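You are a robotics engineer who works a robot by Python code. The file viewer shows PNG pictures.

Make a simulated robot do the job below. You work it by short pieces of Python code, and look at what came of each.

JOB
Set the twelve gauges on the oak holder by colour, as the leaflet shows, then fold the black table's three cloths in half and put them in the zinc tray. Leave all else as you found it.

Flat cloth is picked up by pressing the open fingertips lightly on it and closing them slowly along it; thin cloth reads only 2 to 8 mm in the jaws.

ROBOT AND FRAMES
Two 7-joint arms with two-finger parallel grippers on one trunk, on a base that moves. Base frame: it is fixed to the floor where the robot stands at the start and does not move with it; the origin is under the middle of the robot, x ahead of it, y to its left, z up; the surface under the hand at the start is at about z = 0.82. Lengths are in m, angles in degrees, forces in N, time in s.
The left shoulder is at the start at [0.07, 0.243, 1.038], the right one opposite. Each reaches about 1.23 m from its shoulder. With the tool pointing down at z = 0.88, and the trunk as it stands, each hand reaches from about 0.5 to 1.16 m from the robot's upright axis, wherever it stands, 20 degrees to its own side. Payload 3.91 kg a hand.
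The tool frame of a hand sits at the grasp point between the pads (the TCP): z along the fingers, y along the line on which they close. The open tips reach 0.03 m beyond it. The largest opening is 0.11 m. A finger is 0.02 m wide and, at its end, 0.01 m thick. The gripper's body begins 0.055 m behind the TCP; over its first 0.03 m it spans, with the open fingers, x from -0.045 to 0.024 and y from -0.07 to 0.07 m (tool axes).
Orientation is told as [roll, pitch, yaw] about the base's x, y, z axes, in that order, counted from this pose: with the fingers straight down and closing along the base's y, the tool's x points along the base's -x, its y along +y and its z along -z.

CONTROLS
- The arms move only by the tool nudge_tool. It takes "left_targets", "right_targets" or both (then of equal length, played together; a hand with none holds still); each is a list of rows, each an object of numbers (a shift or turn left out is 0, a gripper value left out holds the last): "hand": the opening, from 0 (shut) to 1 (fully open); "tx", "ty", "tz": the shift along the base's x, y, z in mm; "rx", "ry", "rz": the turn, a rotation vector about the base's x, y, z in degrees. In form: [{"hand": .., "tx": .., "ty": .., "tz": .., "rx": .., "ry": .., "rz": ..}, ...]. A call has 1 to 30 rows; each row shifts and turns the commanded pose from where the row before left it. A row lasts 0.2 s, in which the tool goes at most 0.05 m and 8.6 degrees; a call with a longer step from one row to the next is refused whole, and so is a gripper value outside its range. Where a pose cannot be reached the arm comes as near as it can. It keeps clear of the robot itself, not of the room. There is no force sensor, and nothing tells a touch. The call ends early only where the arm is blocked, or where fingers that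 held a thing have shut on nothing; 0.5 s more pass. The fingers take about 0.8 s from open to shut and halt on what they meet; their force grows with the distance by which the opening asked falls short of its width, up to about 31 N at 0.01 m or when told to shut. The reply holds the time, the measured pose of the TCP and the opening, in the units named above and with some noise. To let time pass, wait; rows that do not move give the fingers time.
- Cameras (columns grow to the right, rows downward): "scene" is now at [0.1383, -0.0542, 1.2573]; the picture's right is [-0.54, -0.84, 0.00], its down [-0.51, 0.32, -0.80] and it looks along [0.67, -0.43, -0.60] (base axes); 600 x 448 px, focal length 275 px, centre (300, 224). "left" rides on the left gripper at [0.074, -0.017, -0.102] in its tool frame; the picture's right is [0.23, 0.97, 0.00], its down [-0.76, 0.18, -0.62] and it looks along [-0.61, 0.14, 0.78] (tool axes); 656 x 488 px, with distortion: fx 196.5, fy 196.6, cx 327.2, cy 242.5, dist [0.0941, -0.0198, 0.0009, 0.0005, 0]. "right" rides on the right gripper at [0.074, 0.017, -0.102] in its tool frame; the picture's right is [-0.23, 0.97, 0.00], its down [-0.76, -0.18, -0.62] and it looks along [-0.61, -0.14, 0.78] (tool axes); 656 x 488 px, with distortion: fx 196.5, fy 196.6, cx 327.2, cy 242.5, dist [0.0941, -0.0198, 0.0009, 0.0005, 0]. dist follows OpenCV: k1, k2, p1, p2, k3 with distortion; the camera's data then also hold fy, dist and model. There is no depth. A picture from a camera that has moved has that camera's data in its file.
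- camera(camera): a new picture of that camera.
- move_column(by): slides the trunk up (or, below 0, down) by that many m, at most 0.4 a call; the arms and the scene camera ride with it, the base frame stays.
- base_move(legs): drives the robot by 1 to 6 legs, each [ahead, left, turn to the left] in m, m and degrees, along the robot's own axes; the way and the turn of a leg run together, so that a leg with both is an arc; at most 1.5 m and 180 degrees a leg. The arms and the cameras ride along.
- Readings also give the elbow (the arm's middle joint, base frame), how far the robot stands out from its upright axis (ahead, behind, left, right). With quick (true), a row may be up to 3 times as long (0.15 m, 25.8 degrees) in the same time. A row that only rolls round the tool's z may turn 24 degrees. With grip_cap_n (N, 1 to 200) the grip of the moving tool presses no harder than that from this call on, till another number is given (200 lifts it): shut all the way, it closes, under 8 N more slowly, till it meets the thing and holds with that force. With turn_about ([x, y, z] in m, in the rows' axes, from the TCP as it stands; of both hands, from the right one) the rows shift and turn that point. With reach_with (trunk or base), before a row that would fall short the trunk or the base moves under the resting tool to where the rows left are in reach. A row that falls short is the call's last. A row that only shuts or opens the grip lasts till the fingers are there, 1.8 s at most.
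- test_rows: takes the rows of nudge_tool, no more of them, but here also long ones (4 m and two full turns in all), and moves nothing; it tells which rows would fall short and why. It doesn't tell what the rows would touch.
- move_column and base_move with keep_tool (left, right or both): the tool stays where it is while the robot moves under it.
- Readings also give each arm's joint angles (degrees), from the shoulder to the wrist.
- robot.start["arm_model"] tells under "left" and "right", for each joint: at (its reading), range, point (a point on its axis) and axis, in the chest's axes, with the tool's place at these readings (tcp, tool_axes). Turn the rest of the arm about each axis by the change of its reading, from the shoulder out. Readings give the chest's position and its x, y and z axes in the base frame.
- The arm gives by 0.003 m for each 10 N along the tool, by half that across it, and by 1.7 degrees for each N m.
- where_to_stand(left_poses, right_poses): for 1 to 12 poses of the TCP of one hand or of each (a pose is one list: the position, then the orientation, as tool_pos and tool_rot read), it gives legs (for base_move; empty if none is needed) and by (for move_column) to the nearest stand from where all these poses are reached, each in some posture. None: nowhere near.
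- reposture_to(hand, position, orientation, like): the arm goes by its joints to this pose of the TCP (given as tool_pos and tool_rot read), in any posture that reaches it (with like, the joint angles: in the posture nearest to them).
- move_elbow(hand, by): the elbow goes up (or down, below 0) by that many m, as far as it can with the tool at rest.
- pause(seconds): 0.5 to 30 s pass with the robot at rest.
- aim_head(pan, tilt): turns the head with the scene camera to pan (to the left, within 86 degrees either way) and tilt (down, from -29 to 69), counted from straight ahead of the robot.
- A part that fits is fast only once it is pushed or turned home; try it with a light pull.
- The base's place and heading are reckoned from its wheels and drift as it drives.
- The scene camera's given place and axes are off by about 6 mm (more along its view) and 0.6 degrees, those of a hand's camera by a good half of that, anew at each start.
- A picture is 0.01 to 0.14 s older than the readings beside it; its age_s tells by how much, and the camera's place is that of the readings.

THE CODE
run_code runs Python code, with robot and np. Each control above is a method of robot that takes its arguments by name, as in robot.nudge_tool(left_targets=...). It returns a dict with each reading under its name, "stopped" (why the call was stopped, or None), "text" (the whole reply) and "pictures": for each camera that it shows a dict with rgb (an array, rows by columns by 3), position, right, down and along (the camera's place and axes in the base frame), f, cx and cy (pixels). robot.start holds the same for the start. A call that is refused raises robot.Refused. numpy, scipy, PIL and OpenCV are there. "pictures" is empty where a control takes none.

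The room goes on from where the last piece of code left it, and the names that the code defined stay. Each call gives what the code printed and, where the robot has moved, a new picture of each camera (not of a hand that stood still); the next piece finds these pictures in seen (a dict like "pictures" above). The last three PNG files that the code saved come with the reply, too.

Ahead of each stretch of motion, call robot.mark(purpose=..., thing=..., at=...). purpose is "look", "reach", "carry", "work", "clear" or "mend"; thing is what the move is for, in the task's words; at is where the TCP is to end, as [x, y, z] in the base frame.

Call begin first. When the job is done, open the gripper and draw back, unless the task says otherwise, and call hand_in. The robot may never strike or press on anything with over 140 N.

Request:
begin()

```text
The code runs in /workdir/runs/start0.
time_s: 0.0
left_tool_pos: [0.9009, 0.0022, 1.0016]
left_tool_rot: [-0.2, 0.1, 0.1]
left_width: 0.1099
left_joint angles: [100.5, 20.2, -88.8, 75.2, 98.2, -96.6, 55.7]
left_elbow: [0.581, 0.395, 1.133]
right_tool_pos: [0.5313, -0.5913, 1.0156]
right_tool_rot: [0.0, 0.0, -0.1]
right_width: 0.1099
right_joint angles: [7.9, 84.6, 17.0, 118.9, 97.2, -114.0, 30.0]
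right_elbow: [0.111, -0.782, 1.003]
trunk travel left (down, up): [-0.483, 0.457]
robot x, y, heading: [0.0021, -0.0041, -0.0]
stands out: [0.96, 0.27, 0.47, 0.87]
chest position: [0.0089, -0.004, 1.037]
chest axes: [[1.0, 0.0002, -0.0086], [-0.0002, 1.0, 0.0039], [0.0086, -0.0039, 1.0]]
head pan, tilt: [-32.5, 36.6]
at 0 s; pictures: scene, right, left
```

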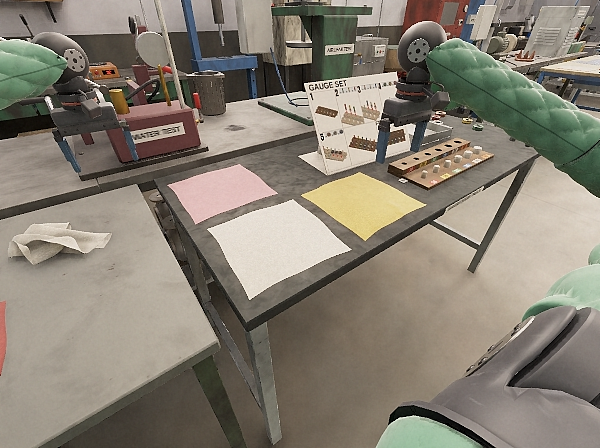

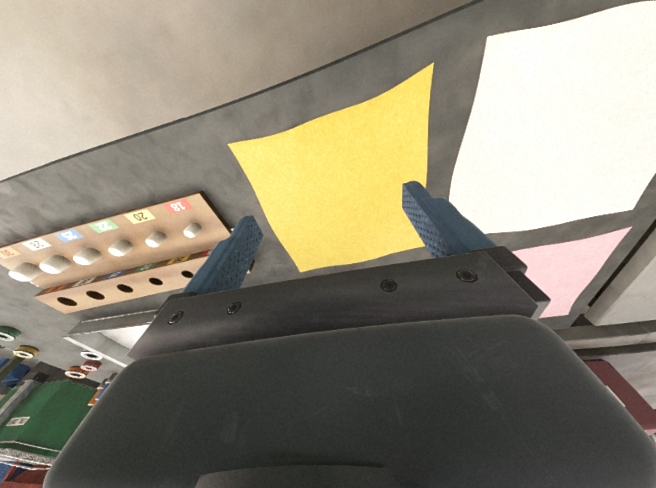

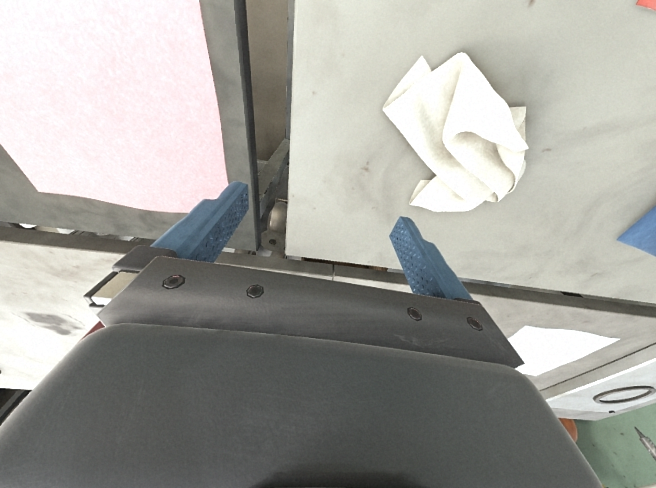

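```python
from PIL import Image
import os
print(robot.start.keys())
for k,v in robot.start.items():
    if k not in('pictures',): print(k, v)
p=robot.start['pictures']
for k,v in p.items():
    print(k,{a:b for a,b in v.items() if a!='rgb'})
im=Image.fromarray(p['scene']['rgb'])
im.crop((280,50,540,220)).resize((1300,850),Image.LANCZOS).save('a.png')
print(os.getcwd())
```

```text
dict_keys(['stopped', 'text', 'time_s', 'left_tool_pos', 'left_tool_rot', 'left_width', 'left_joint angles', 'left_elbow', 'right_tool_pos', 'right_tool_rot', 'right_width', 'right_joint angles', 'right_elbow', 'trunk travel left (down, up)', 'robot x, y, heading', 'stands out', 'chest position', 'chest axes', 'head pan, tilt', 'pictures', 'arm_model'])
stopped None
text time_s: 0.0
left_tool_pos: [0.9009, 0.0022, 1.0016]
left_tool_rot: [-0.2, 0.1, 0.1]
left_width: 0.1099
left_joint angles: [100.5, 20.2, -88.8, 75.2, 98.2, -96.6, 55.7]
left_elbow: [0.581, 0.395, 1.133]
right_tool_pos: [0.5313, -0.5913, 1.0156]
right_tool_rot: [0.0, 0.0, -0.1]
right_width: 0.1099
right_joint angles: [7.9, 84.6, 17.0, 118.9, 97.2, -114.0, 30.0]
right_elbow: [0.111, -0.782, 1.003]
trunk travel left (down, up): [-0.483, 0.457]
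robot x, y, heading: [0.0021, -0.0041, -0.0]
stands out: [0.96, 0.27, 0.47, 0.87]
chest position: [0.0089, -0.004, 1.037]
chest axes: [[1.0, 0.0002, -0.0086], [-0.0002, 1.0, 0.0039], [0.0086, -0.0039, 1.0]]
head pan, tilt: [-32.5, 36.6]
time_s 0.0
left_tool_pos [0.9009, 0.0022, 1.0016]
left_tool_rot [-0.2, 0.1, 0.1]
left_width 0.1099
left_joint angles [100.5, 20.2, -88.8, 75.2, 98.2, -96.6, 55.7]
left_elbow [0.581, 0.395, 1.133]
right_tool_pos [0.5313, -0.5913, 1.0156]
right_tool_rot [0.0, 0.0, -0.1]
right_width 0.1099
right_joint angles [7.9, 84.6, 17.0, 118.9, 97.2, -114.0, 30.0]
right_elbow [0.111, -0.782, 1.003]
trunk travel left (down, up) [-0.483, 0.457]
robot x, y, heading [0.0021, -0.0041, -0.0]
stands out [0.96, 0.27, 0.47, 0.87]
chest position [0.0089, -0.004, 1.037]
chest axes [[1.0, 0.0002, -0.0086], [-0.0002, 1.0, 0.0039], [0.0086, -0.0039, 1.0]]
head pan, tilt [-32.5, 36.6]
arm_model {'left': {'at': [100.45, 20.24, -88.81, 75.24, 98.23, -96.58, 55.7], 'range': [[-66.0, 170.0], [-23.0, 147.0], [-147.0, 147.0], [2.0, 144.0], [-164.0, 164.0], [-115.0, 115.0], [-172.0, 172.0]], 'point': [[0.0611, 0.1599, 0.0006], [0.0611, 0.2465, 0.0003], [0.2106, 0.3028, 0.029], [0.5718, 0.3992, 0.0992], [0.691, 0.2898, 0.1258], [0.8808, 0.0119, 0.1705], [0.8816, 0.0113, 0.1155]], 'axis': [[0.0, -1.0, 0.0039], [-0.1898, 0.0038, 0.9818], [-0.9212, -0.3467, -0.1767], [0.1968, -0.0234, -0.9802], [-0.5592, 0.8185, -0.1318], [-0.8252, -0.5648, -0.0062], [-0.0149, 0.0108, 0.9998]], 'slides': [False, False, False, False, False, False, False], 'tcp': [0.8836, 0.0099, -0.0195], 'tool_axes': [[-0.9999, -0.0016, -0.0149], [-0.0014, 0.9999, -0.0109], [0.0149, -0.0108, -0.9998]]}, 'right': {'at': [7.87, 84.62, 16.98, 118.87, 97.2, -114.03, 30.02], 'range': [[-66.0, 170.0], [-23.0, 147.0],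 [-147.0, 147.0], [2.0, 144.0], [-164.0, 164.0], [-115.0, 115.0], [-172.0, 172.0]], 'point': [[0.0611, -0.1518, 0.0019], [0.0611, -0.2384, 0.0022], [0.0633, -0.4, -0.0122], [0.102, -0.778, -0.03], [0.2441, -0.7376, 0.0413], [0.5105, -0.5821, 0.1828], [0.5114, -0.5825, 0.1278]], 'axis': [[0.0, -1.0, 0.0039], [-0.9894, -0.0005, -0.1455], [0.0136, -0.9959, -0.0889], [-0.4275, -0.0862, 0.8999], [0.785, 0.4583, 0.4168], [0.4983, -0.8669, 0.0145], [0.0163, -0.0073, -0.9998]], 'slides': [False, False, False, False, False, False, False], 'tcp': [0.5136, -0.5835, -0.0072], 'tool_axes': [[-0.9999, 0.002, -0.0163], [0.0022, 1.0, -0.0073], [0.0163, -0.0073, -0.9998]]}}
scene {'position': array([ 0.1383, -0.0542,  1.2573]), 'right': array([-0.5375, -0.8433,  0.0013]), 'down': array([-0.5099,  0.3238, -0.797 ]), 'along': array([ 0.6717, -0.4291, -0.604 ]), 'f': 275.2, 'cx': 300.0, 'cy': 224.0, 'age_s': 0.066}
right {'position': array([ 0.4574, -0.5744,  1.1173]), 'right': array([0.2293, 0.9733, 0.0017]), 'down': array([ 0.7621, -0.1805,  0.6219]), 'along': array([ 0.6056, -0.1414, -0.7831]), 'f': 196.5, 'cx': 327.2, 'cy': 242.5, 'fy': 196.6, 'dist': array([ 0.0941, -0.0198,  0.0009,  0.0005,  0.    ]), 'model': 'radial', 'age_s': 0.082}
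left {'position': array([ 0.827 , -0.0152,  1.1039]), 'right': array([-2.283e-01,  9.736e-01, -8.000e-04]), 'down': array([0.763 , 0.1794, 0.621 ]), 'along': array([ 0.6047,  0.1413, -0.7838]), 'f': 196.5, 'cx': 327.2, 'cy': 242.5, 'fy': 196.6, 'dist': array([ 0.0941, -0.0198,  0.0009,  0.0005,  0.    ]), 'model': 'radial', 'age_s': 0.083}
/workdir/runs/start0
at 0 s; pictures: a.png
```

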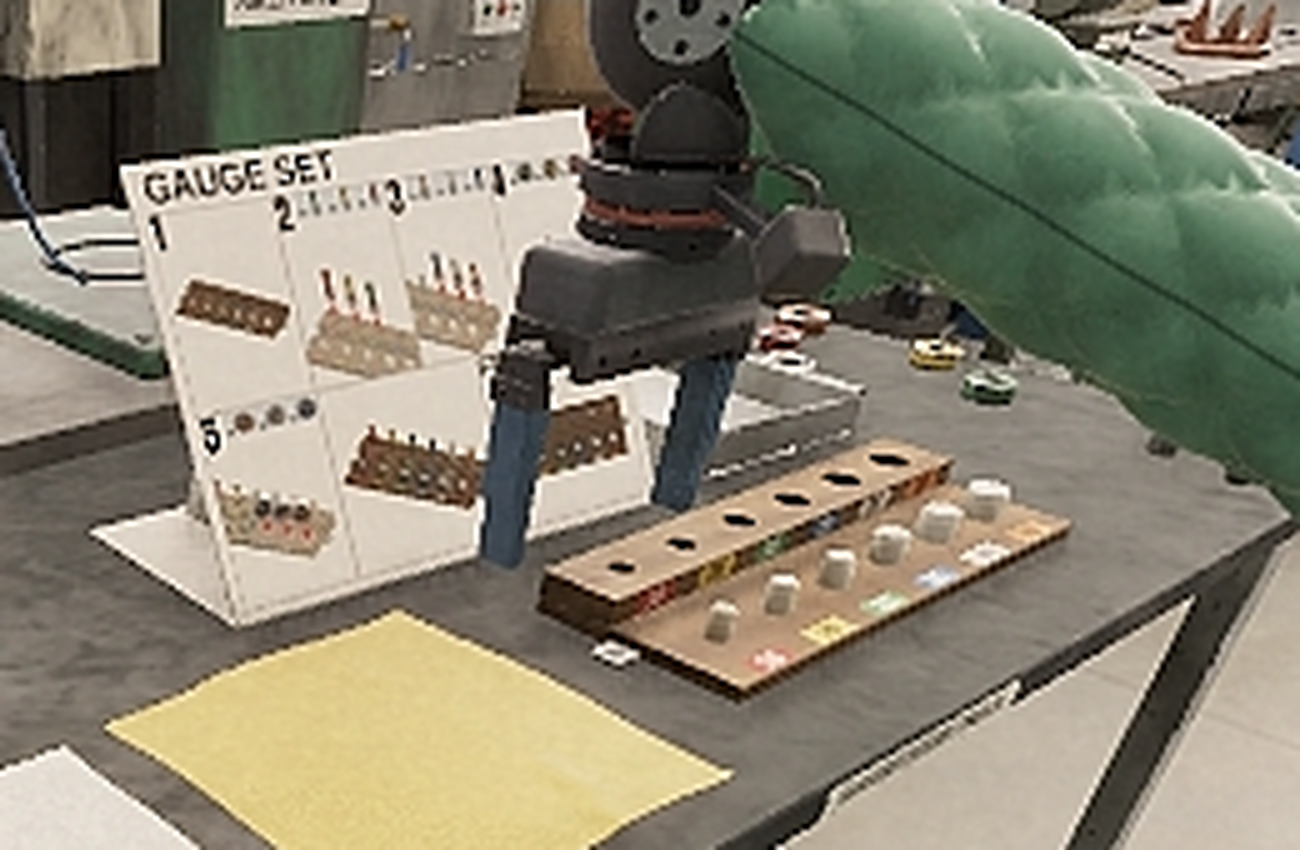

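```python
import cv2
from scipy.spatial.transform import Rotation as Rot
np.set_printoptions(precision=4,suppress=True,linewidth=160)
def ray(c,uv):
    uv=np.array(uv,float).reshape(-1,2)
    if 'dist' in c:
        K=np.array([[c['f'],0,c['cx']],[0,c['fy'],c['cy']],[0,0,1.]])
        n=cv2.undistortPointsIter(uv.reshape(-1,1,2),K,np.array(c['dist'],float),None,None,(3,100,1e-9)).reshape(-1,2)
    else:
        n=(uv-[c['cx'],c['cy']])/c['f']
    d=n[:,:1]*np.array(c['right'])+n[:,1:]*np.array(c['down'])+np.array(c['along'])
    return d/np.linalg.norm(d,axis=1,keepdims=True)
def onz(c,uv,z):
    d=ray(c,uv);o=np.array(c['position'])
    return (o+d*((z-o[2])/d[:,2:3])).squeeze()
def proj(c,P):
    P=np.array(P,float).reshape(-1,3)-np.array(c['position'])
    x=P@np.array(c['right']);y=P@np.array(c['down']);z=P@np.array(c['along'])
    x=x/z;y=y/z
    if 'dist' in c:
        k1,k2,p1,p2,k3=c['dist'];r2=x*x+y*y;s=1+k1*r2+k2*r2**2+k3*r2**3
        x,y=x*s+2*p1*x*y+p2*(r2+2*x*x), y*s+p1*(r2+2*y*y)+2*p2*x*y
    return np.stack([c['cx']+c['f']*x,c['cy']+c.get('fy',c['f'])*y],1).squeeze()
def tri(obs):
    A=np.zeros((3,3));b=np.zeros(3)
    for c,uv in obs:
        d=ray(c,uv)[0];M=np.eye(3)-np.outer(d,d);A+=M;b+=M@np.array(c['position'])
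    P=np.linalg.solve(A,b)
    return P,[np.round(proj(c,P)-uv,1) for c,uv in obs]
from PIL import ImageDraw
def crop(c,box,s,name,pts=None,grid=None):
    im=Image.fromarray(c['rgb']).crop(box).resize((int((box[2]-box[0])*s),int((box[3]-box[1])*s)),Image.BICUBIC)
    d=ImageDraw.Draw(im)
    if grid:
        for x in range((box[0]//grid+1)*grid,box[2],grid):
            X=(x+.5-box[0])*s; d.line([X,0,X,8],fill='cyan'); d.text((X+2,8),str(x),fill='cyan')
        for y in range((box[1]//grid+1)*grid,box[3],grid):
            Y=(y+.5-box[1])*s; d.line([0,Y,8,Y],fill='cyan'); d.text((10,Y-5),str(y),fill='cyan')
    if pts is not None:
        for u,v in np.array(pts).reshape(-1,2):
            X=(u+.5-box[0])*s;Y=(v+.5-box[1])*s
            d.ellipse([X-1.5,Y-1.5,X+1.5,Y+1.5],fill='magenta')
    im.save(name)
S0=p['scene'];R0=p['right'];L0=p['left']
print(tri([(S0,(426,204)),(R0,(228,144))]))
print(tri([(S0,(365,240)),(R0,(434,63))]))
print(tri([(S0,(359,172)),(R0,(300,272))]))
print(tri([(S0,(352,249)),(R0,(487,37))]))
for n,uv in dict(tblFL=(247,322),tblBL=(154,180),tblFR=(538,153),hold=(428,189),hold2=(494,155),hold3=(388,171),leafL=(327,175),leafR=(410,150),leafback=(298,157),green=(478,128),yel=(467,122),red=(435,118),tray=(452,137)).items(): print(n,onz(S0,uv,0.82))
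crop(R0,(0,150,280,430),4,'a.png',grid=20)
```

```text
(array([ 0.4942, -0.7091,  0.834 ]), [array([1.9, 0.1]), array([3.9, 2.7])])
(array([ 0.4766, -0.46  ,  0.8255]), [array([1.4, 0.7]), array([1.7, 3.4])])
(array([ 0.7671, -0.7069,  0.8143]), [array([1.1, 1.2]), array([1.2, 2.3])])
(array([ 0.47  , -0.4124,  0.8249]), [array([1.2, 0.7]), array([1.3, 3. ])])
tblFL [ 0.4306 -0.1287  0.82  ]
tblBL [ 1.0897 -0.0849  0.82  ]
tblFR [ 0.5108 -1.4213  0.82  ]
hold [ 0.5621 -0.8055  0.82  ]
hold2 [ 0.5945 -1.2522  0.82  ]
hold3 [ 0.7193 -0.7937  0.82  ]
leafL [ 0.8102 -0.5933  0.82  ]
leafR [ 0.8057 -1.013   0.82  ]
leafback [ 0.9914 -0.5895  0.82  ]
green [ 0.8134 -1.5169  0.82  ]
yel [ 0.8977 -1.5613  0.82  ]
red [ 1.0301 -1.4817  0.82  ]
tray [ 0.8055 -1.2955  0.82  ]
at 0 s; pictures: a.png
```

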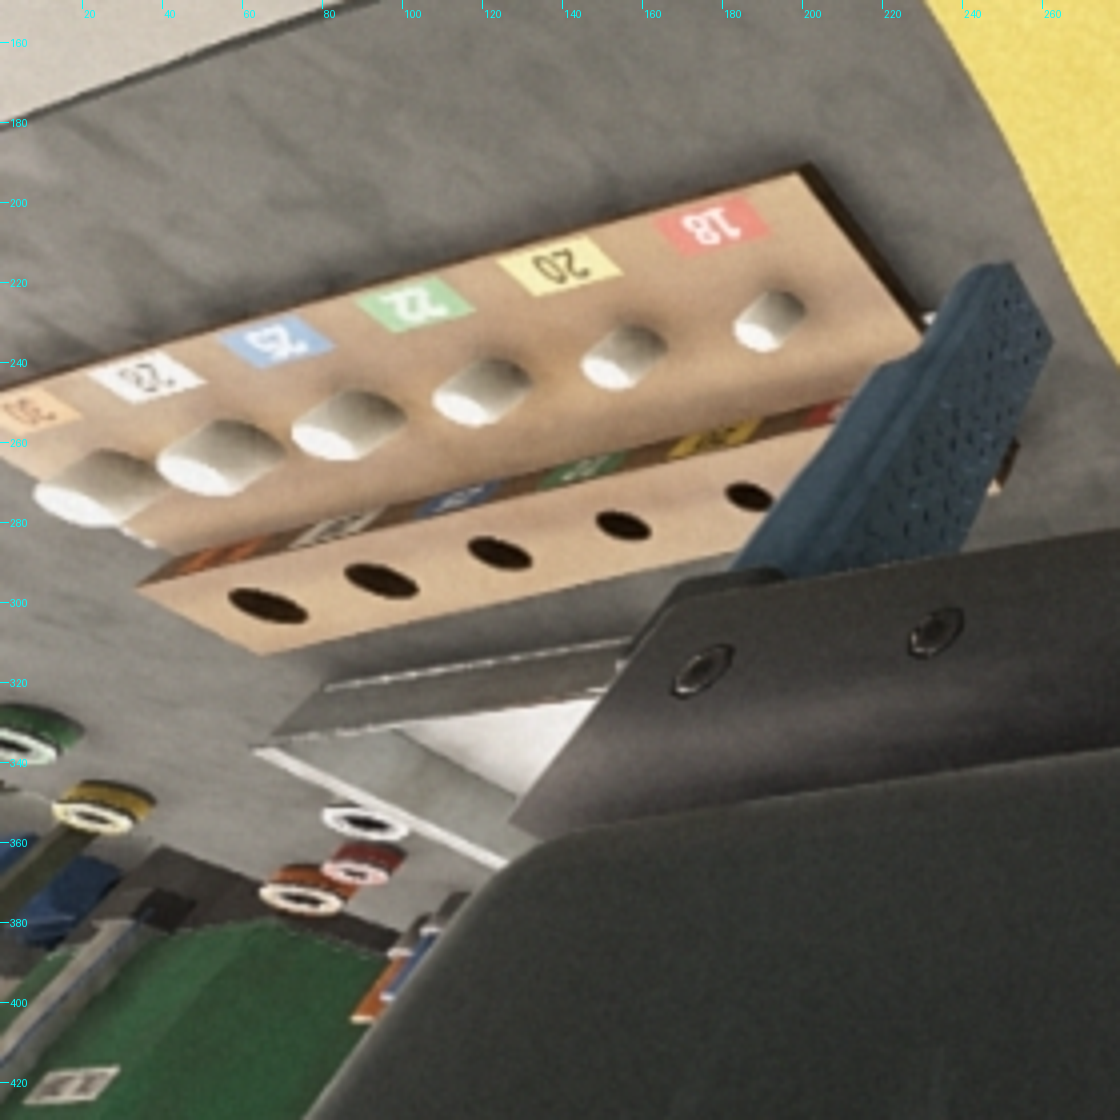

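```python
robot.mark(purpose="look",thing="gauges and the way along the black table",at=[0.5313,-0.5913,1.0156])
r=robot.aim_head(pan=-68,tilt=30)
print(r['text'])
```

```text
time_s: 1.4
left_tool_pos: [0.9008, 0.0019, 1.0013]
left_tool_rot: [-0.1, 0.2, 0.1]
left_width: 0.1099
left_joint angles: [100.4, 20.2, -88.8, 75.2, 98.2, -96.6, 55.7]
left_elbow: [0.582, 0.395, 1.133]
right_tool_pos: [0.5314, -0.5919, 1.0153]
right_tool_rot: [0.1, 0.1, -0.1]
right_width: 0.1099
right_joint angles: [8.0, 84.5, 16.9, 118.8, 97.2, -114.1, 30.0]
right_elbow: [0.1109, -0.782, 1.002]
trunk travel left (down, up): [-0.483, 0.457]
robot x, y, heading: [0.0021, -0.0041, -0.0]
stands out: [0.96, 0.27, 0.47, 0.87]
chest position: [0.0089, -0.0041, 1.037]
chest axes: [[1.0, 0.0002, -0.0086], [-0.0002, 1.0, 0.0039], [0.0086, -0.0039, 1.0]]
head pan, tilt: [-68.1, 30.0]
at 1 s; pictures: scene
```

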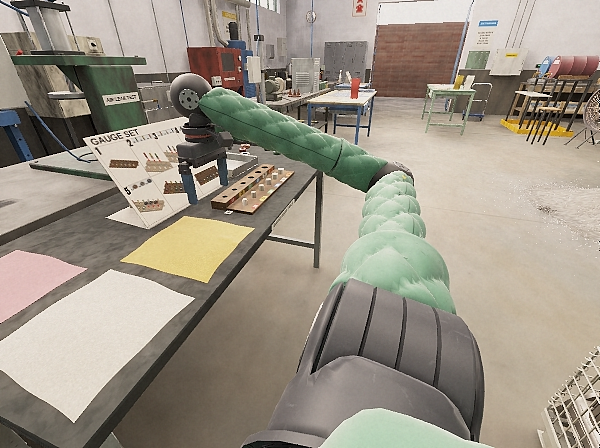

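```python
S1=seen['scene']
for uv in [(543,410),(598,348),(560,445)]:
    print([onz(S1,uv,z) for z in (0,0.3,0.6,0.9)])
print('leaflet TL',tri([(S0,(304.5,83)),(S1,(84,138))]))
print('leaflet TR',tri([(S0,(397,72)),(S1,(186,116))]))
print('leaflet BL',tri([(S0,(327,175)),(S1,(150,228))]))
print('table leg',onz(S1,(316,267),0), onz(S0,(471,271),0),onz(S0,(275,444),0))
crop(S1,(70,100,330,260),5,'a.png',grid=20)
print(robot.test_rows(left_targets=[dict(tx=-400,ty=450,tz=30)])['text'])
```

```text
[array([-0.6428, -1.0476,  0.    ]), array([-0.468 , -0.8219,  0.3   ]), array([-0.2931, -0.5962,  0.6   ]), array([-0.1182, -0.3706,  0.9   ])]
[array([-1.0081, -1.5149,  0.    ]), array([-0.7468, -1.1787,  0.3   ]), array([-0.4855, -0.8425,  0.6   ]), array([-0.2243, -0.5062,  0.9   ])]
[array([-0.6623, -0.9215,  0.    ]), array([-0.4828, -0.7256,  0.3   ]), array([-0.3033, -0.5298,  0.6   ]), array([-0.1238, -0.3339,  0.9   ])]
leaflet TL (array([ 1.0637, -0.6643,  1.0593]), [array([0.1, 0.6]), array([-0.4, -0.7])])
leaflet TR (array([ 0.8333, -0.8781,  1.1079]), [array([0. , 0.3]), array([-0.1, -0.2])])
leaflet BL (array([ 0.9676, -0.7199,  0.7161]), [array([0. , 0.3]), array([-0.1, -0.3])])
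table leg [ 0.561  -1.5784 -0.    ] [ 0.5645 -1.581   0.    ] [ 0.4552 -0.1491  0.    ]
every row is in reach
at 1 s; pictures: scene, a.png
```

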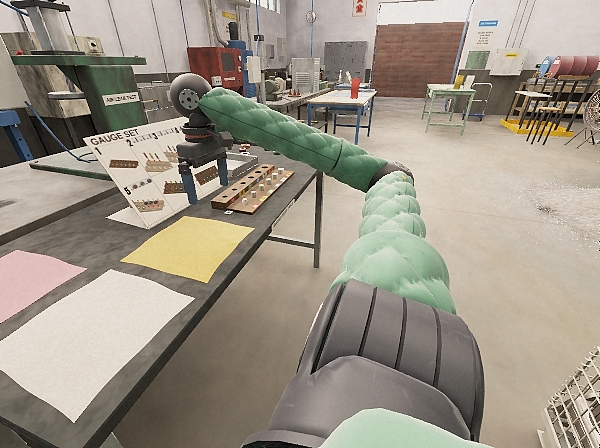

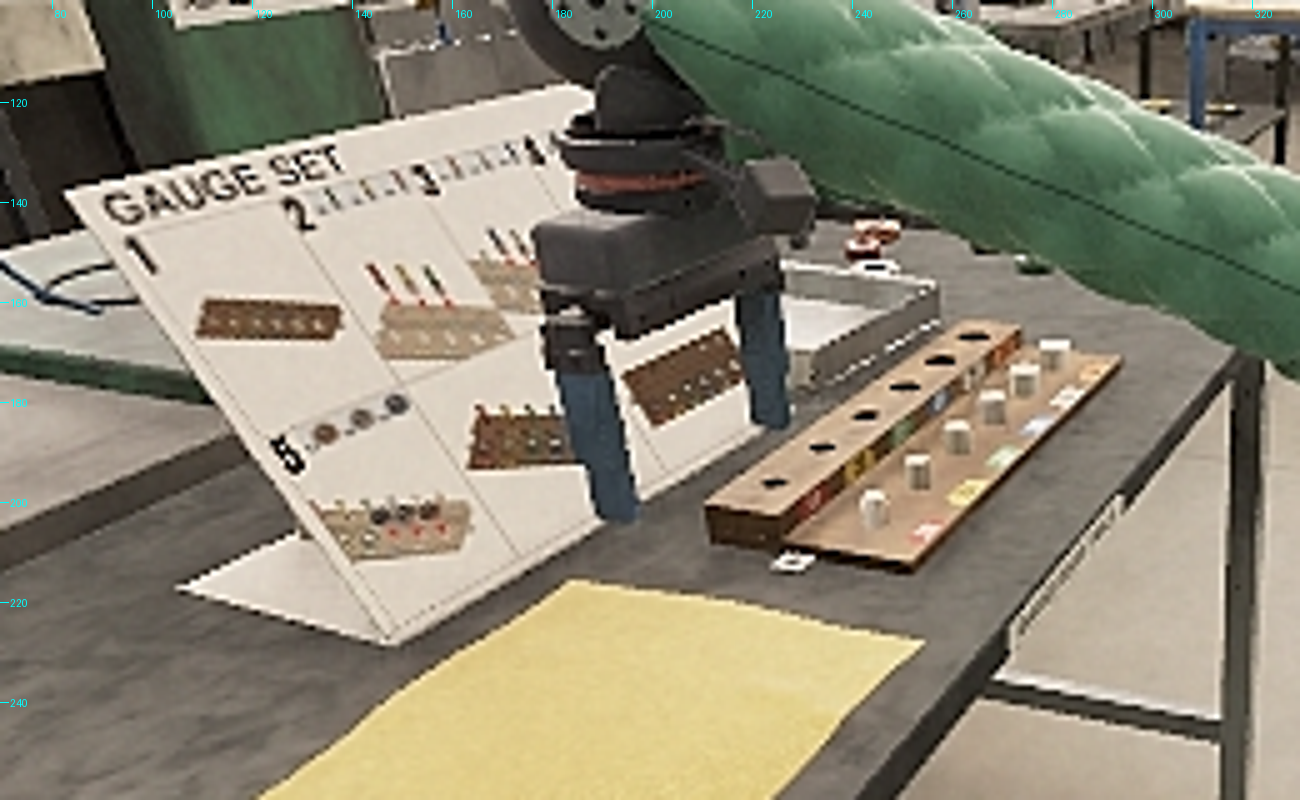

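```python
RT0=np.diag([-1.,1,-1])
def RM(rpy): return Rot.from_euler('xyz',rpy,degrees=True).as_matrix()@RT0
def RPY(M): return Rot.from_matrix(M@RT0.T).as_euler('xyz',degrees=True)
ST={}
def upd(r):
    for k,v in r.items():
        if k not in('pictures','text'): ST[k]=v
    return r
upd(r)
def pose(h): return np.array(ST[h+'_tool_pos'],float),RM(ST[h+'_tool_rot'])
def brief(r):
    print('t',r.get('time_s'),'stopped',r['stopped'])
    for h in('left','right'): print(' ',h,ST[h+'_tool_pos'],ST[h+'_tool_rot'],'w',ST[h+'_width'],'q',ST[h+'_joint angles'],'elb',ST[h+'_elbow'])
    print('  base',ST['robot x, y, heading'],'chest',ST['chest position'])
def ease(n):
    t=np.arange(n+1)/n
    return t*t*(3-2*t)*0.6+t*0.4
d=np.array([-370,430,20.]);s=np.diff(ease(16))
robot.mark(purpose="clear",thing="left hand, clear of the leaflet for the drive",at=[0.53,0.43,1.02])
r=upd(robot.nudge_tool(left_targets=[dict(tx=d[0]*a,ty=d[1]*a,tz=d[2]*a) for a in s]));brief(r)
robot.mark(purpose="reach",thing="gauges and oak holder",at=[0.58,-1.6,1.17])
r=upd(robot.move_column(by=0.15));brief(r)
r=upd(robot.base_move(legs=[[0.05,-1.0,0]]));brief(r);print(r['text'])
r=upd(robot.aim_head(pan=-5,tilt=38))
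```

```text
t 5.6 stopped None
  left [0.5296, 0.4334, 1.0231] [0.0, 0.1, 0.1] w 0.1099 q [105.8, 81.3, -83.8, 128.0, 105.6, -105.3, 49.1] elb [0.183, 0.772, 1.073]
  right [0.5312, -0.5913, 1.0156] [0.1, 0.1, -0.1] w 0.1099 q [7.9, 84.9, 16.4, 118.2, 97.2, -113.6, 29.5] elb [0.111, -0.782, 1.004]
  base [0.0021, -0.0041, -0.0] chest [0.0054, -0.0006, 1.036]
t 8.0 stopped None
  left [0.5295, 0.4329, 1.1725] [0.0, 0.1, 0.1] w 0.1099 q [105.0, 81.4, -83.2, 128.2, 105.4, -105.2, 49.1] elb [0.182, 0.772, 1.223]
  right [0.5318, -0.5918, 1.165] [0.0, 0.1, -0.1] w 0.1099 q [7.5, 84.5, 16.7, 118.4, 96.8, -113.8, 29.5] elb [0.111, -0.782, 1.153]
  base [0.0021, -0.0041, -0.0] chest [0.0064, -0.0009, 1.1881]
t 14.0 stopped None
  left [0.5748, -0.5853, 1.1733] [-0.1, 0.0, 0.9] w 0.1099 q [105.1, 81.4, -83.1, 128.2, 105.5, -105.3, 49.1] elb [0.223, -0.252, 1.224]
  right [0.5911, -1.6096, 1.1667] [0.0, 0.1, 0.7] w 0.1099 q [7.6, 84.5, 16.7, 118.4, 97.0, -113.8, 29.5] elb [0.174, -1.807, 1.153]
  base [0.0527, -1.0303, 0.7] chest [0.0578, -1.0264, 1.1881]
time_s: 14.0
left_tool_pos: [0.5748, -0.5853, 1.1733]
left_tool_rot: [-0.1, 0.0, 0.9]
left_width: 0.1099
left_joint angles: [105.1, 81.4, -83.1, 128.2, 105.5, -105.3, 49.1]
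left_elbow: [0.223, -0.252, 1.224]
right_tool_pos: [0.5911, -1.6096, 1.1667]
right_tool_rot: [0.0, 0.1, 0.7]
right_width: 0.1099
right_joint angles: [7.6, 84.5, 16.7, 118.4, 97.0, -113.8, 29.5]
right_elbow: [0.174, -1.807, 1.153]
trunk travel left (down, up): [-0.634, 0.306]
robot x, y, heading: [0.0527, -1.0303, 0.7]
stands out: [0.6, 0.27, 0.86, 0.87]
chest position: [0.0578, -1.0264, 1.1881]
chest axes: [[0.9999, 0.0142, -0.0049], [-0.0142, 0.9999, -0.0001], [0.0049, 0.0002, 1.0]]
head pan, tilt: [-68.1, 30.0]
at 16 s; pictures: scene, right, left
```

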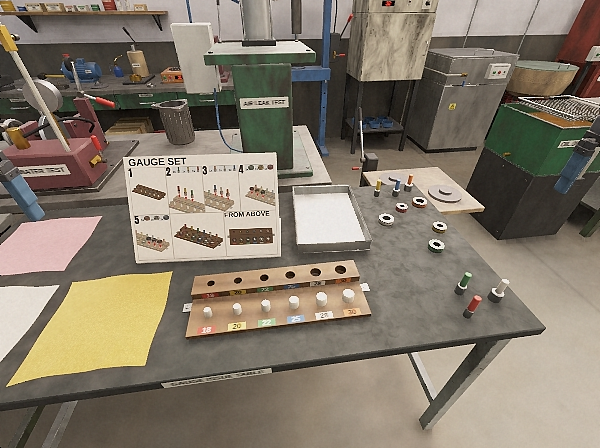

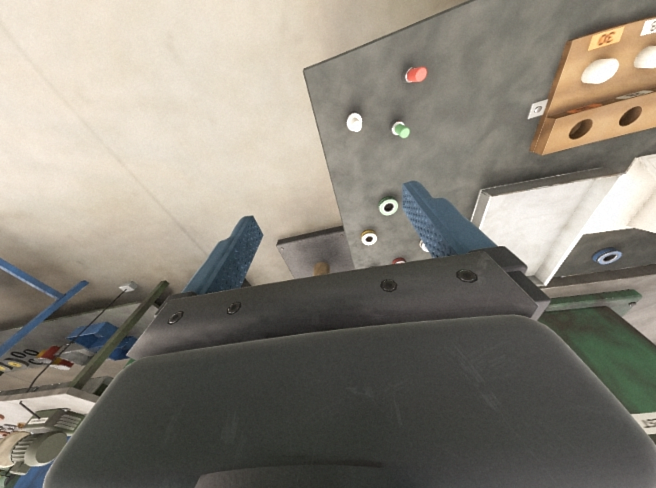

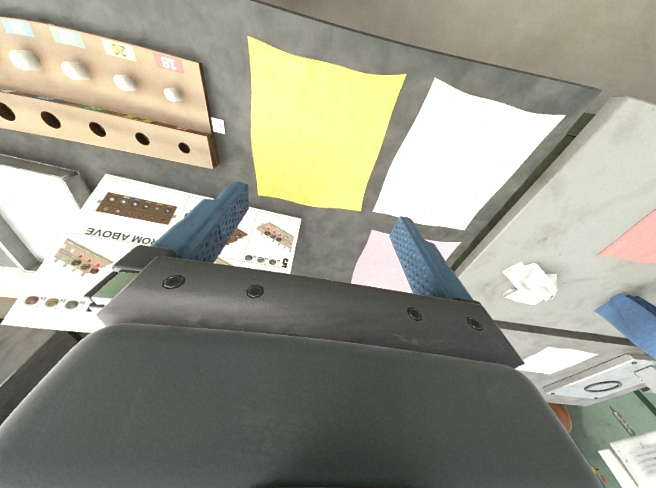

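```python
S2=seen['scene'];R2=seen['right'];L2=seen['left']
def avg(cam,n=6):
    ps=[robot.camera(camera=cam)['pictures'][cam] for _ in range(n)]
    c=dict(ps[-1]); c['rgb']=np.clip(np.mean([q['rgb'].astype(float) for q in ps],0)+.5,0,255).astype(np.uint8)
    for k in('position','right','down','along'): c[k]=np.mean([q[k] for q in ps],0)
    return c
S2=avg('scene');R2=avg('right');L2=avg('left')
crop(S2,(115,145,295,270),8,'a.png')
crop(S2,(340,160,530,330),6,'b.png',grid=20)
crop(L2,(0,160,310,340),5,'c.png')
```

```text
at 16 s; pictures: a.png, b.png, c.png
```

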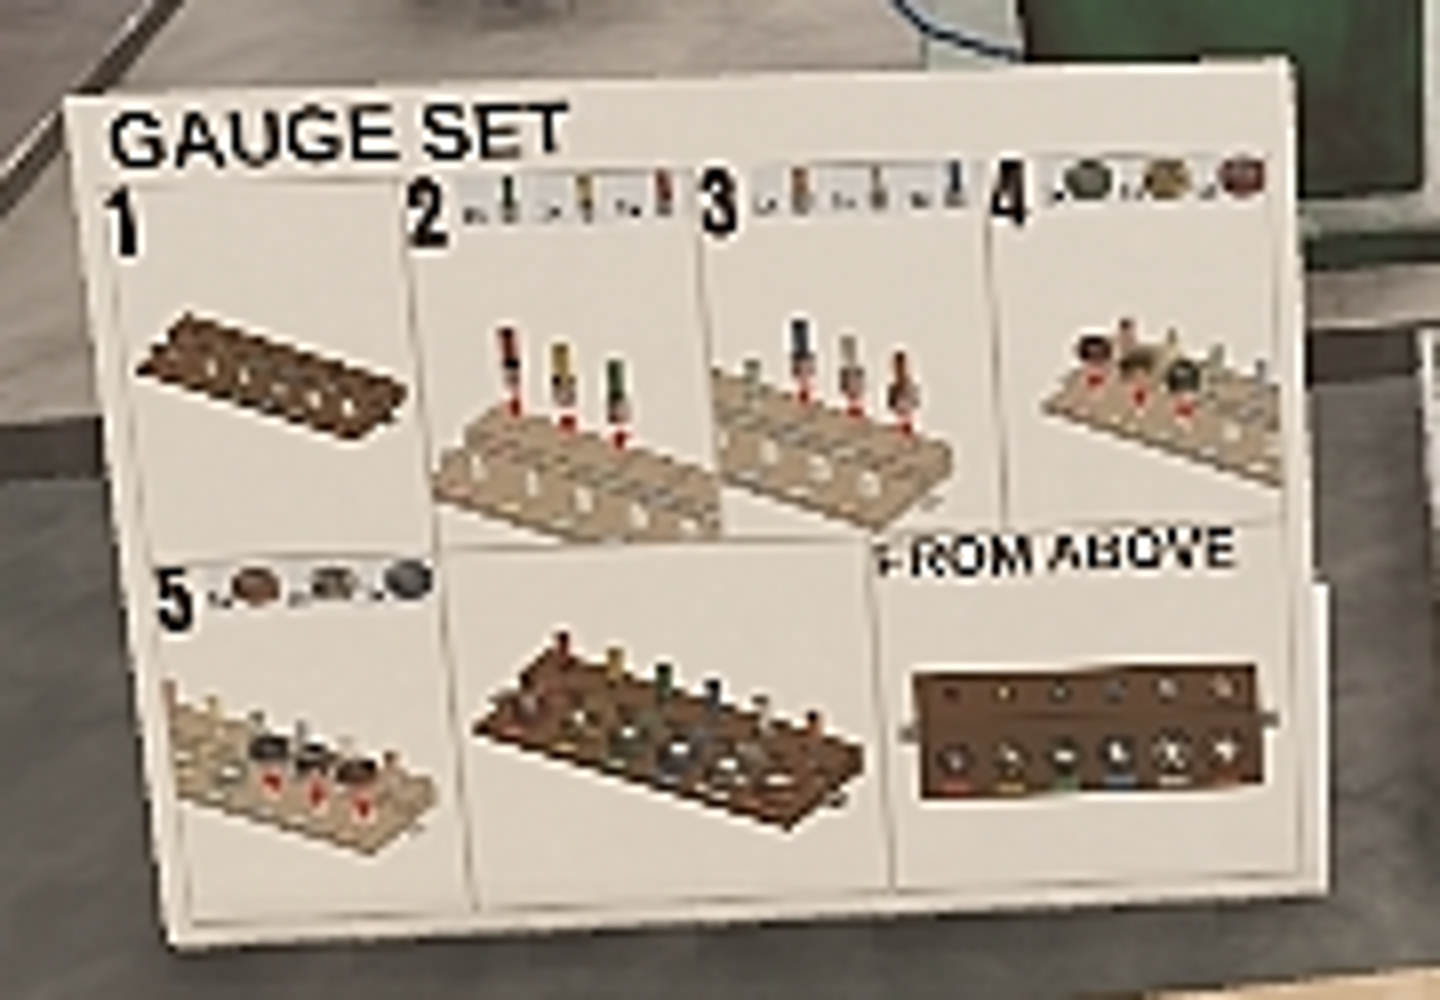

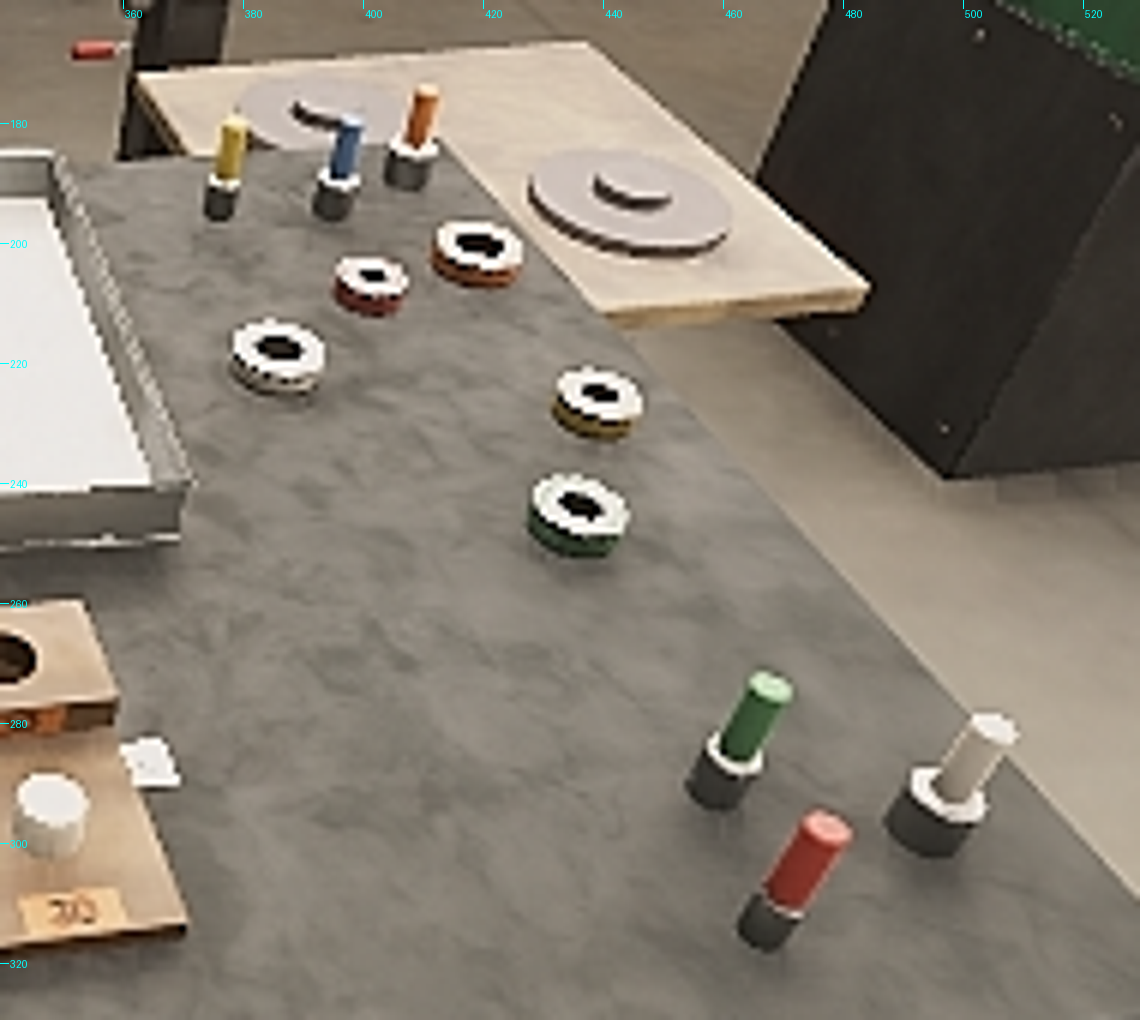

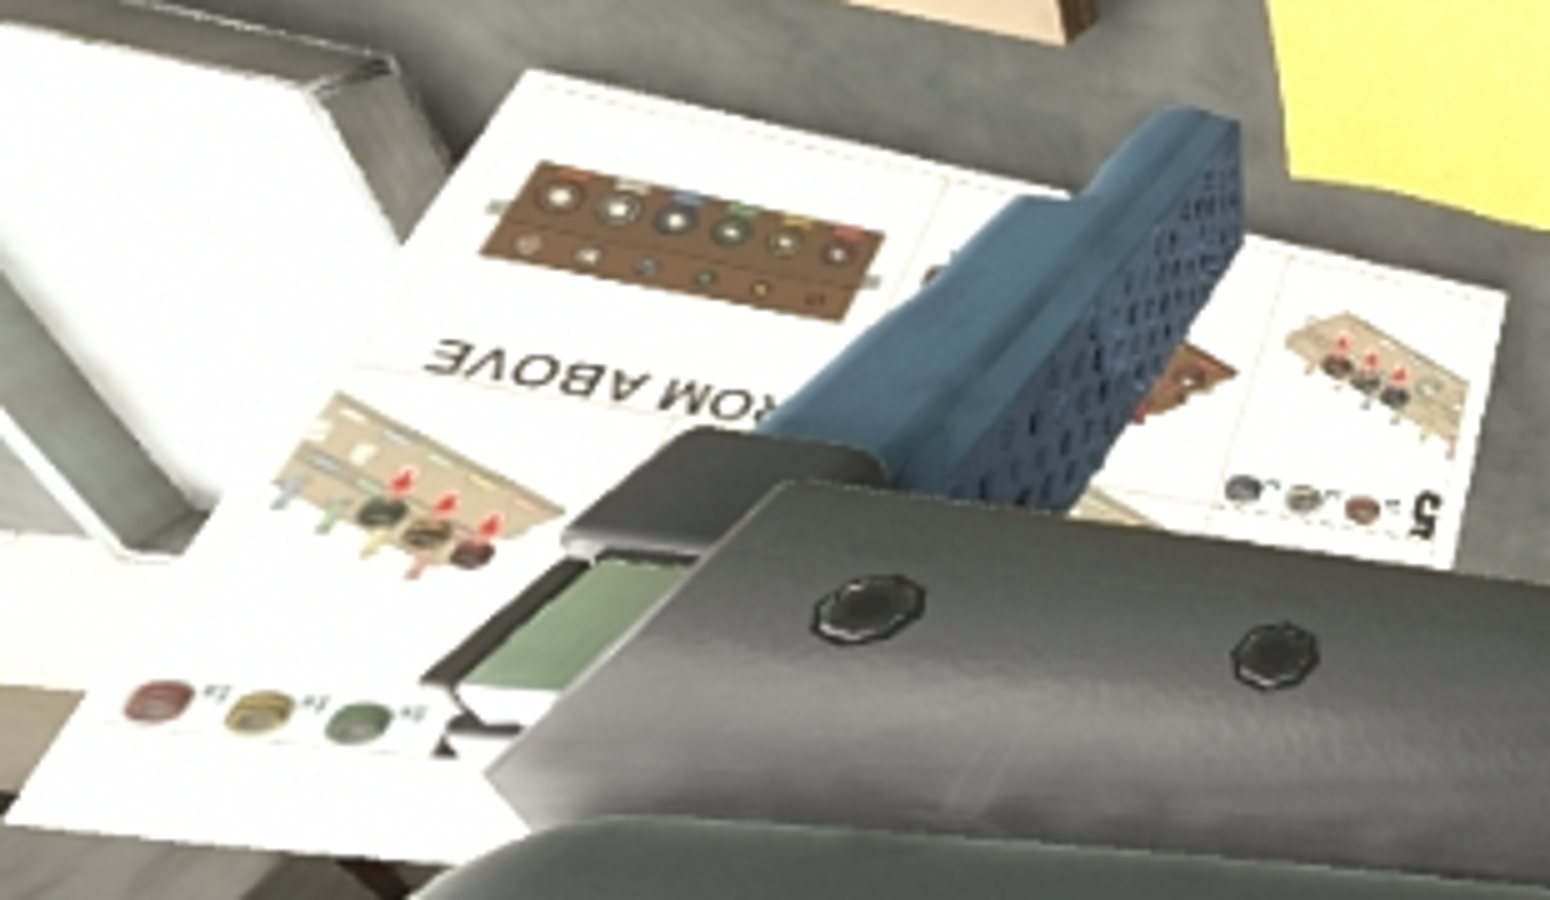

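```python
crop(S2,(175,250,380,345),7,'a.png',grid=10)
crop(R2,(330,50,450,280),5,'b.png',grid=10)
crop(R2,(456,0,656,300),4.5,'c.png',grid=20)
for c in (S2,R2,L2): print({a:b for a,b in c.items() if a!='rgb'})
print('blue ring',onz(R2,(607,256),0.835))
```

```text
{'position': array([ 0.2001, -1.0331,  1.4067]), 'right': array([-0.0747, -0.9972, -0.0001]), 'down': array([-0.6189,  0.0465, -0.7841]), 'along': array([ 0.7819, -0.0585, -0.6206]), 'f': 275.2, 'cx': 300.0, 'cy': 224.0, 'age_s': 0.073}
{'position': array([ 0.5175, -1.5943,  1.2677]), 'right': array([0.2162, 0.9764, 0.0019]), 'down': array([ 0.765 , -0.1705,  0.621 ]), 'along': array([ 0.6067, -0.1328, -0.7838]), 'f': 196.5, 'cx': 327.2, 'cy': 242.5, 'fy': 196.6, 'dist': array([ 0.0941, -0.0198,  0.0009,  0.0005,  0.    ]), 'model': 'radial', 'age_s': 0.09}
{'position': array([ 0.5012, -0.6047,  1.2758]), 'right': array([-0.2424,  0.9702,  0.0017]), 'down': array([0.7597, 0.1886, 0.6222]), 'along': array([ 0.6034,  0.1521, -0.7828]), 'f': 196.5, 'cx': 327.2, 'cy': 242.5, 'fy': 196.6, 'dist': array([ 0.0941, -0.0198,  0.0009,  0.0005,  0.    ]), 'model': 'radial', 'age_s': 0.091}
blue ring [ 1.06   -0.9447  0.835 ]
at 16 s; pictures: a.png, b.png, c.png
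```

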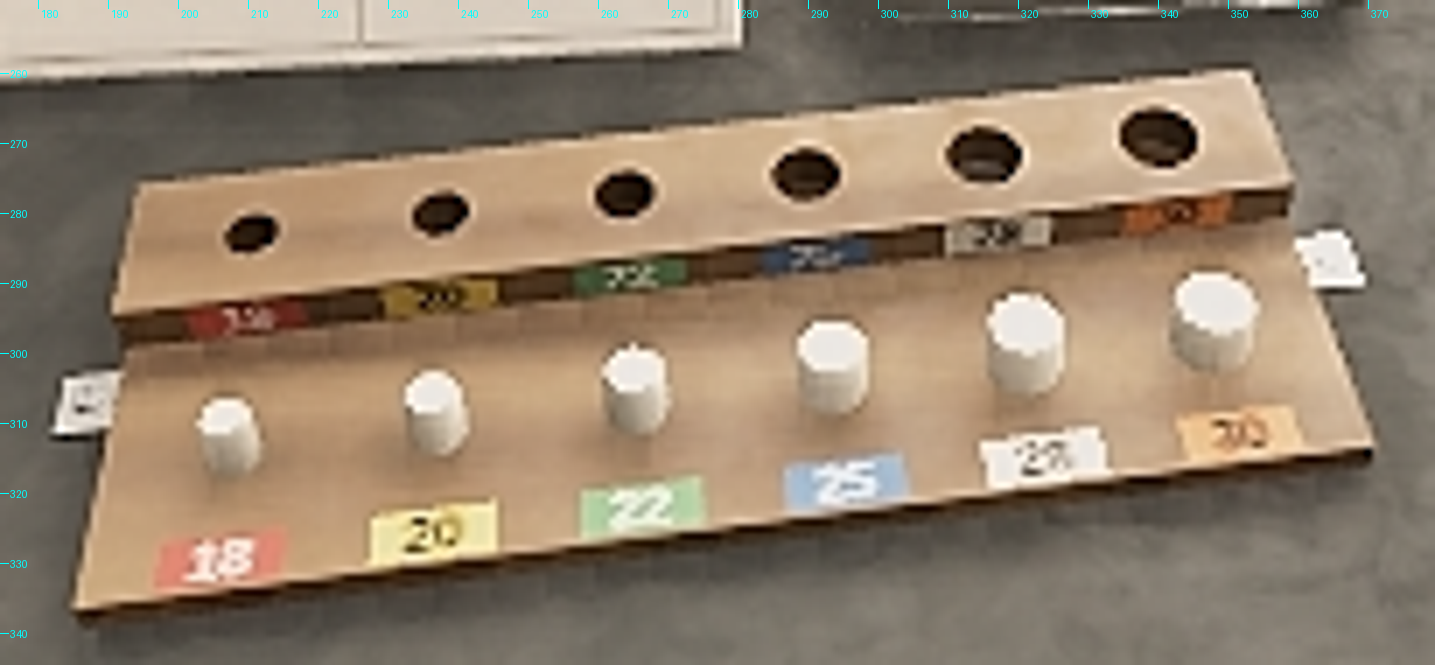

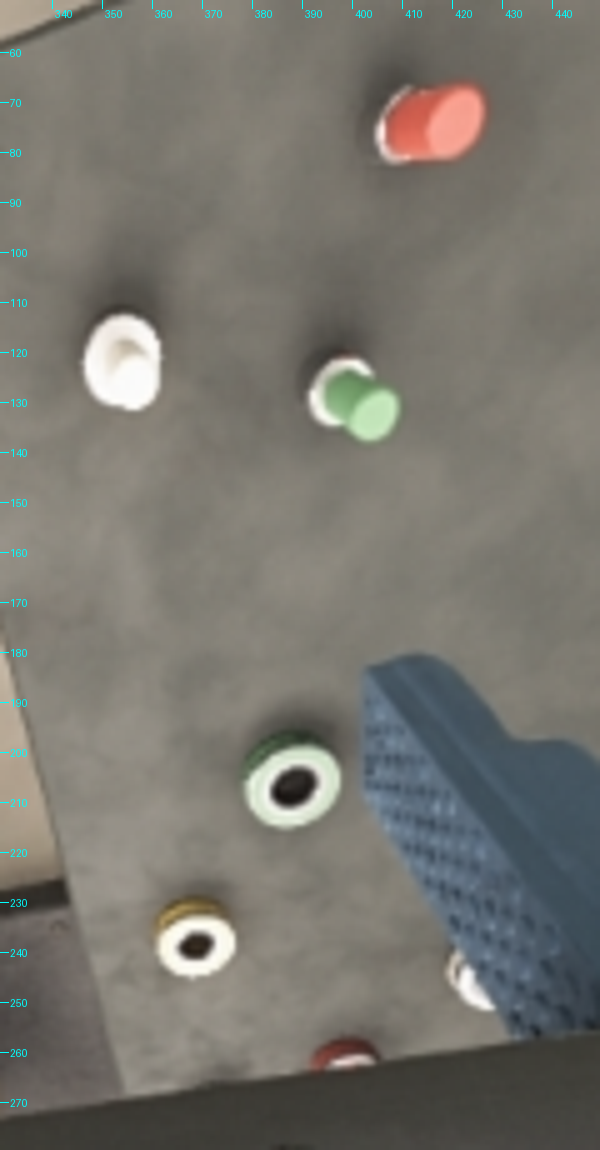

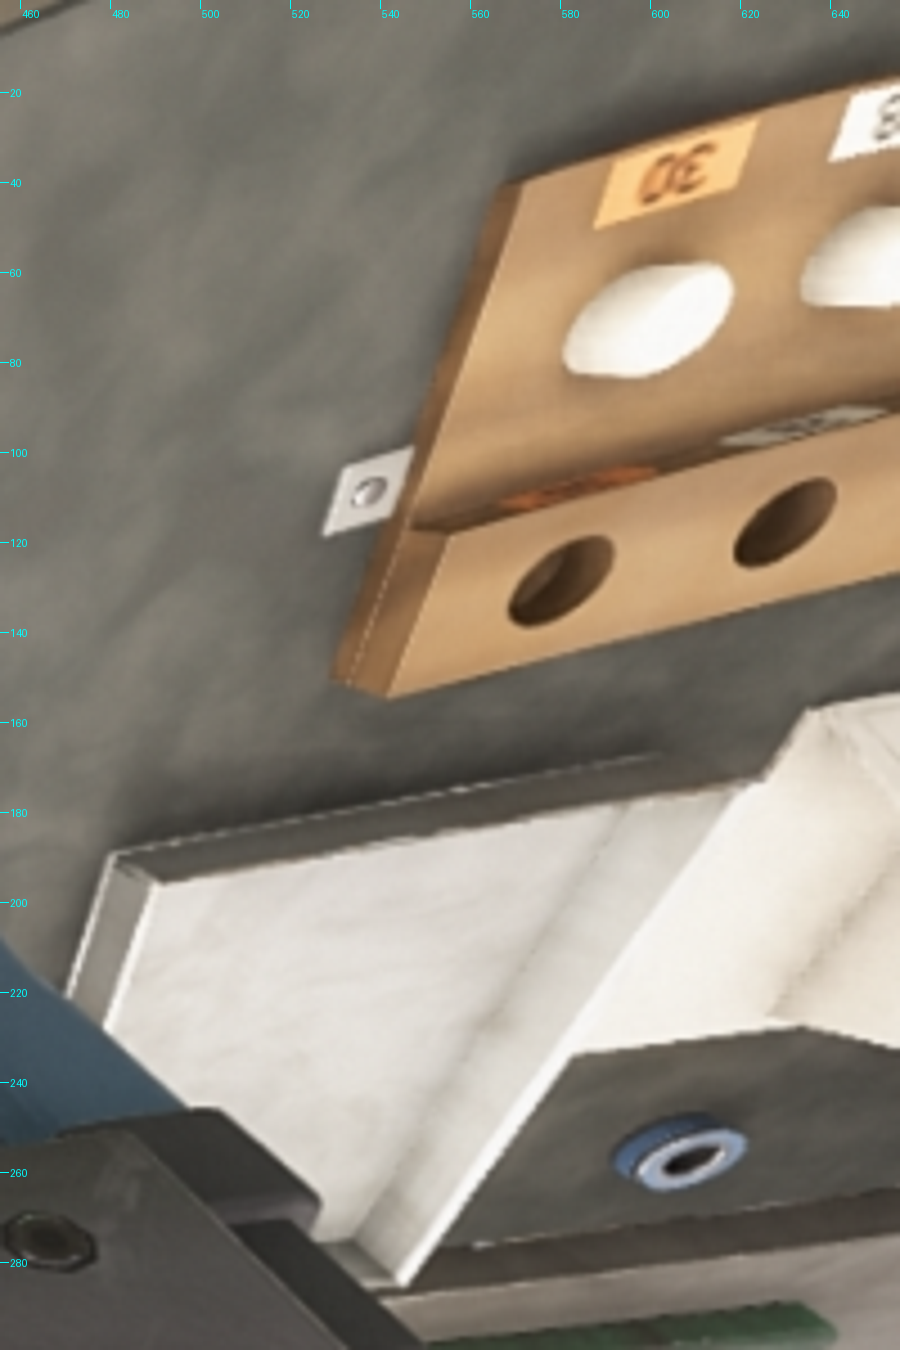

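```python
def cp(box,s,X,Y): return (box[0]+X/s-.5,box[1]+Y/s-.5)
a=lambda X,Y:cp((175,250),7,X,Y)
b=lambda X,Y:cp((330,50),5,X,Y)
c_=lambda X,Y:cp((456,0),4.5,X,Y)
g=lambda X,Y:cp((340,160),6,X,Y)
print('red plug top',tri([(S2,g(826,828)),(R2,b(456,121))]))
print('green plug top',tri([(S2,g(770,687)),(R2,b(375,414))]))
print('white plug top',tri([(S2,g(994,728)),(R2,b(137,383))]))
print('green ring',tri([(S2,g(579,504)),(R2,b(293,786))]))
print('yellow ring',tri([(S2,g(599,392)),(R2,b(196,944))]))
print('hole30',tri([(S2,a(1159,137)),(R2,c_(561,581))]))
print('hole28',tri([(S2,a(984,154)),(R2,c_(785,522))]))
print('hole18',tri([(S2,a(251,232)),(L2,(183.5,147.5))]))
print('hole20',tri([(S2,a(440,213)),(L2,(142,139))]))
print('hole22',tri([(S2,a(625,193)),(L2,(97.5,129))]))
print('holder corner',tri([(S2,a(1372,447)),(R2,c_(524,182))]))
print('holder corner back',tri([(S2,a(1250,70)),(R2,c_(388,697))]))
print('table corner',tri([(S2,(545,328)),(R2,(304,68.5))]))
print('tray FR top',tri([(S2,g(192,483)),(R2,c_(150,885))]))
print('leaflet TR',tri([(S2,cp((115,145),8,1290,58)),(L2,cp((0,160),5,5,823))]))
print('leaflet BR',tri([(S2,cp((115,145),8,1327,890)),(L2,cp((0,160),5,527,70))]))
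print('leaflet BL',tri([(S2,cp((115,145),8,172,945)),(L2,cp((0,160),5,1506,292))]))
for n,uv in dict(yp=g(219,209),bp=g(333,208),op=g(406,178),gp=g(714,790),wp=g(927,832),rp=g(763,934)).items(): print(n,onz(S2,uv,0.82))
for n,uv in dict(o=g(478,244),r=g(372,274),w=g(278,347),y=g(599,392),g=g(579,504)).items(): print(n,onz(S2,uv,0.836))
for uv in [(229,411),(434,388),(634,366),(832,344),(1025,320),(1215,298)]: print(onz(S2,a(*uv),0.858))
for uv in [(293,186),(349,185),(371.5,240),(297,247)]: print('tray',onz(S2,uv,0.86))
crop(L2,(0,0,240,180),6,'a.png',grid=20)
```

```text
red plug top (array([ 0.5476, -1.4621,  0.8911]), [array([2.1, 2. ]), array([1.9, 4. ])])
green plug top (array([ 0.6159, -1.4798,  0.8897]), [array([1.9, 2.1]), array([1.8, 3.3])])
white plug top (array([ 0.588 , -1.5558,  0.8919]), [array([2.2, 1.8]), array([2. , 3.2])])
green ring (array([ 0.7839, -1.4959,  0.8347]), [array([1.2, 2. ]), array([1.4, 2.5])])
yellow ring (array([ 0.8736, -1.5502,  0.8326]), [array([0.9, 2. ]), array([1.2, 2.3])])
hole30 (array([ 0.6922, -1.179 ,  0.8512]), [array([0.5, 1.2]), array([1. , 1.8])])
hole28 (array([ 0.6884, -1.1109,  0.8516]), [array([0.4, 1.2]), array([1.1, 1.8])])
hole18 (array([ 0.6664, -0.8414,  0.8606]), [array([-0.2,  0.4]), array([-0.3,  0.5])])
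hole20 (array([ 0.6712, -0.9081,  0.8597]), [array([-0.1,  0.3]), array([-0.3,  0.4])])
hole22 (array([ 0.6748, -0.9748,  0.8596]), [array([-0.2,  0.6]), array([-0.5,  0.8])])
holder corner (array([ 0.5654, -1.2309,  0.8305]), [array([0.9, 1.6]), array([1.1, 2.7])])
holder corner back (array([ 0.7248, -1.2219,  0.8508]), [array([0.5, 1.3]), array([1. , 1.7])])
table corner (array([ 0.5016, -1.6254,  0.8248]), [array([2.6, 1.5]), array([2.3, 3.1])])
tray FR top (array([ 0.7927, -1.2929,  0.8566]), [array([0.6, 1.6]), array([1.2, 2.1])])
leaflet TR (array([ 0.9231, -1.02  ,  1.09  ]), [array([0. , 0.5]), array([-0.7,  0.9])])
leaflet BR (array([ 0.7748, -1.0184,  0.8346]), [array([-0.1,  0.3]), array([-0.3,  0.4])])
leaflet BL (array([ 0.7815, -0.606 ,  0.8314]), [array([-0.2,  0.3]), array([-0.2,  0.3])])
yp [ 1.1062 -1.404   0.82  ]
bp [ 1.1018 -1.4798  0.82  ]
op [ 1.1354 -1.5425  0.82  ]
gp [ 0.6248 -1.4821  0.82  ]
wp [ 0.5967 -1.5612  0.82  ]
rp [ 0.5544 -1.4643  0.82  ]
o [ 1.0294 -1.5435  0.836 ]
r [ 1.002  -1.4654  0.836 ]
w [ 0.9339 -1.3847  0.836 ]
y [ 0.88  -1.549  0.836]
g [ 0.7918 -1.4956  0.836 ]
[ 0.594  -0.8469  0.858 ]
[ 0.5979 -0.9137  0.858 ]
[ 0.6017 -0.9802  0.858 ]
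[ 0.6056 -1.0475  0.858 ]
[ 0.6106 -1.1146  0.858 ]
[ 0.6149 -1.1821  0.858 ]
tray [ 1.1277 -1.0753  0.86  ]
tray [ 1.1189 -1.2935  0.86  ]
tray [ 0.7963 -1.2915  0.86  ]
tray [ 0.7825 -1.068   0.86  ]
at 16 s; pictures: a.png
```

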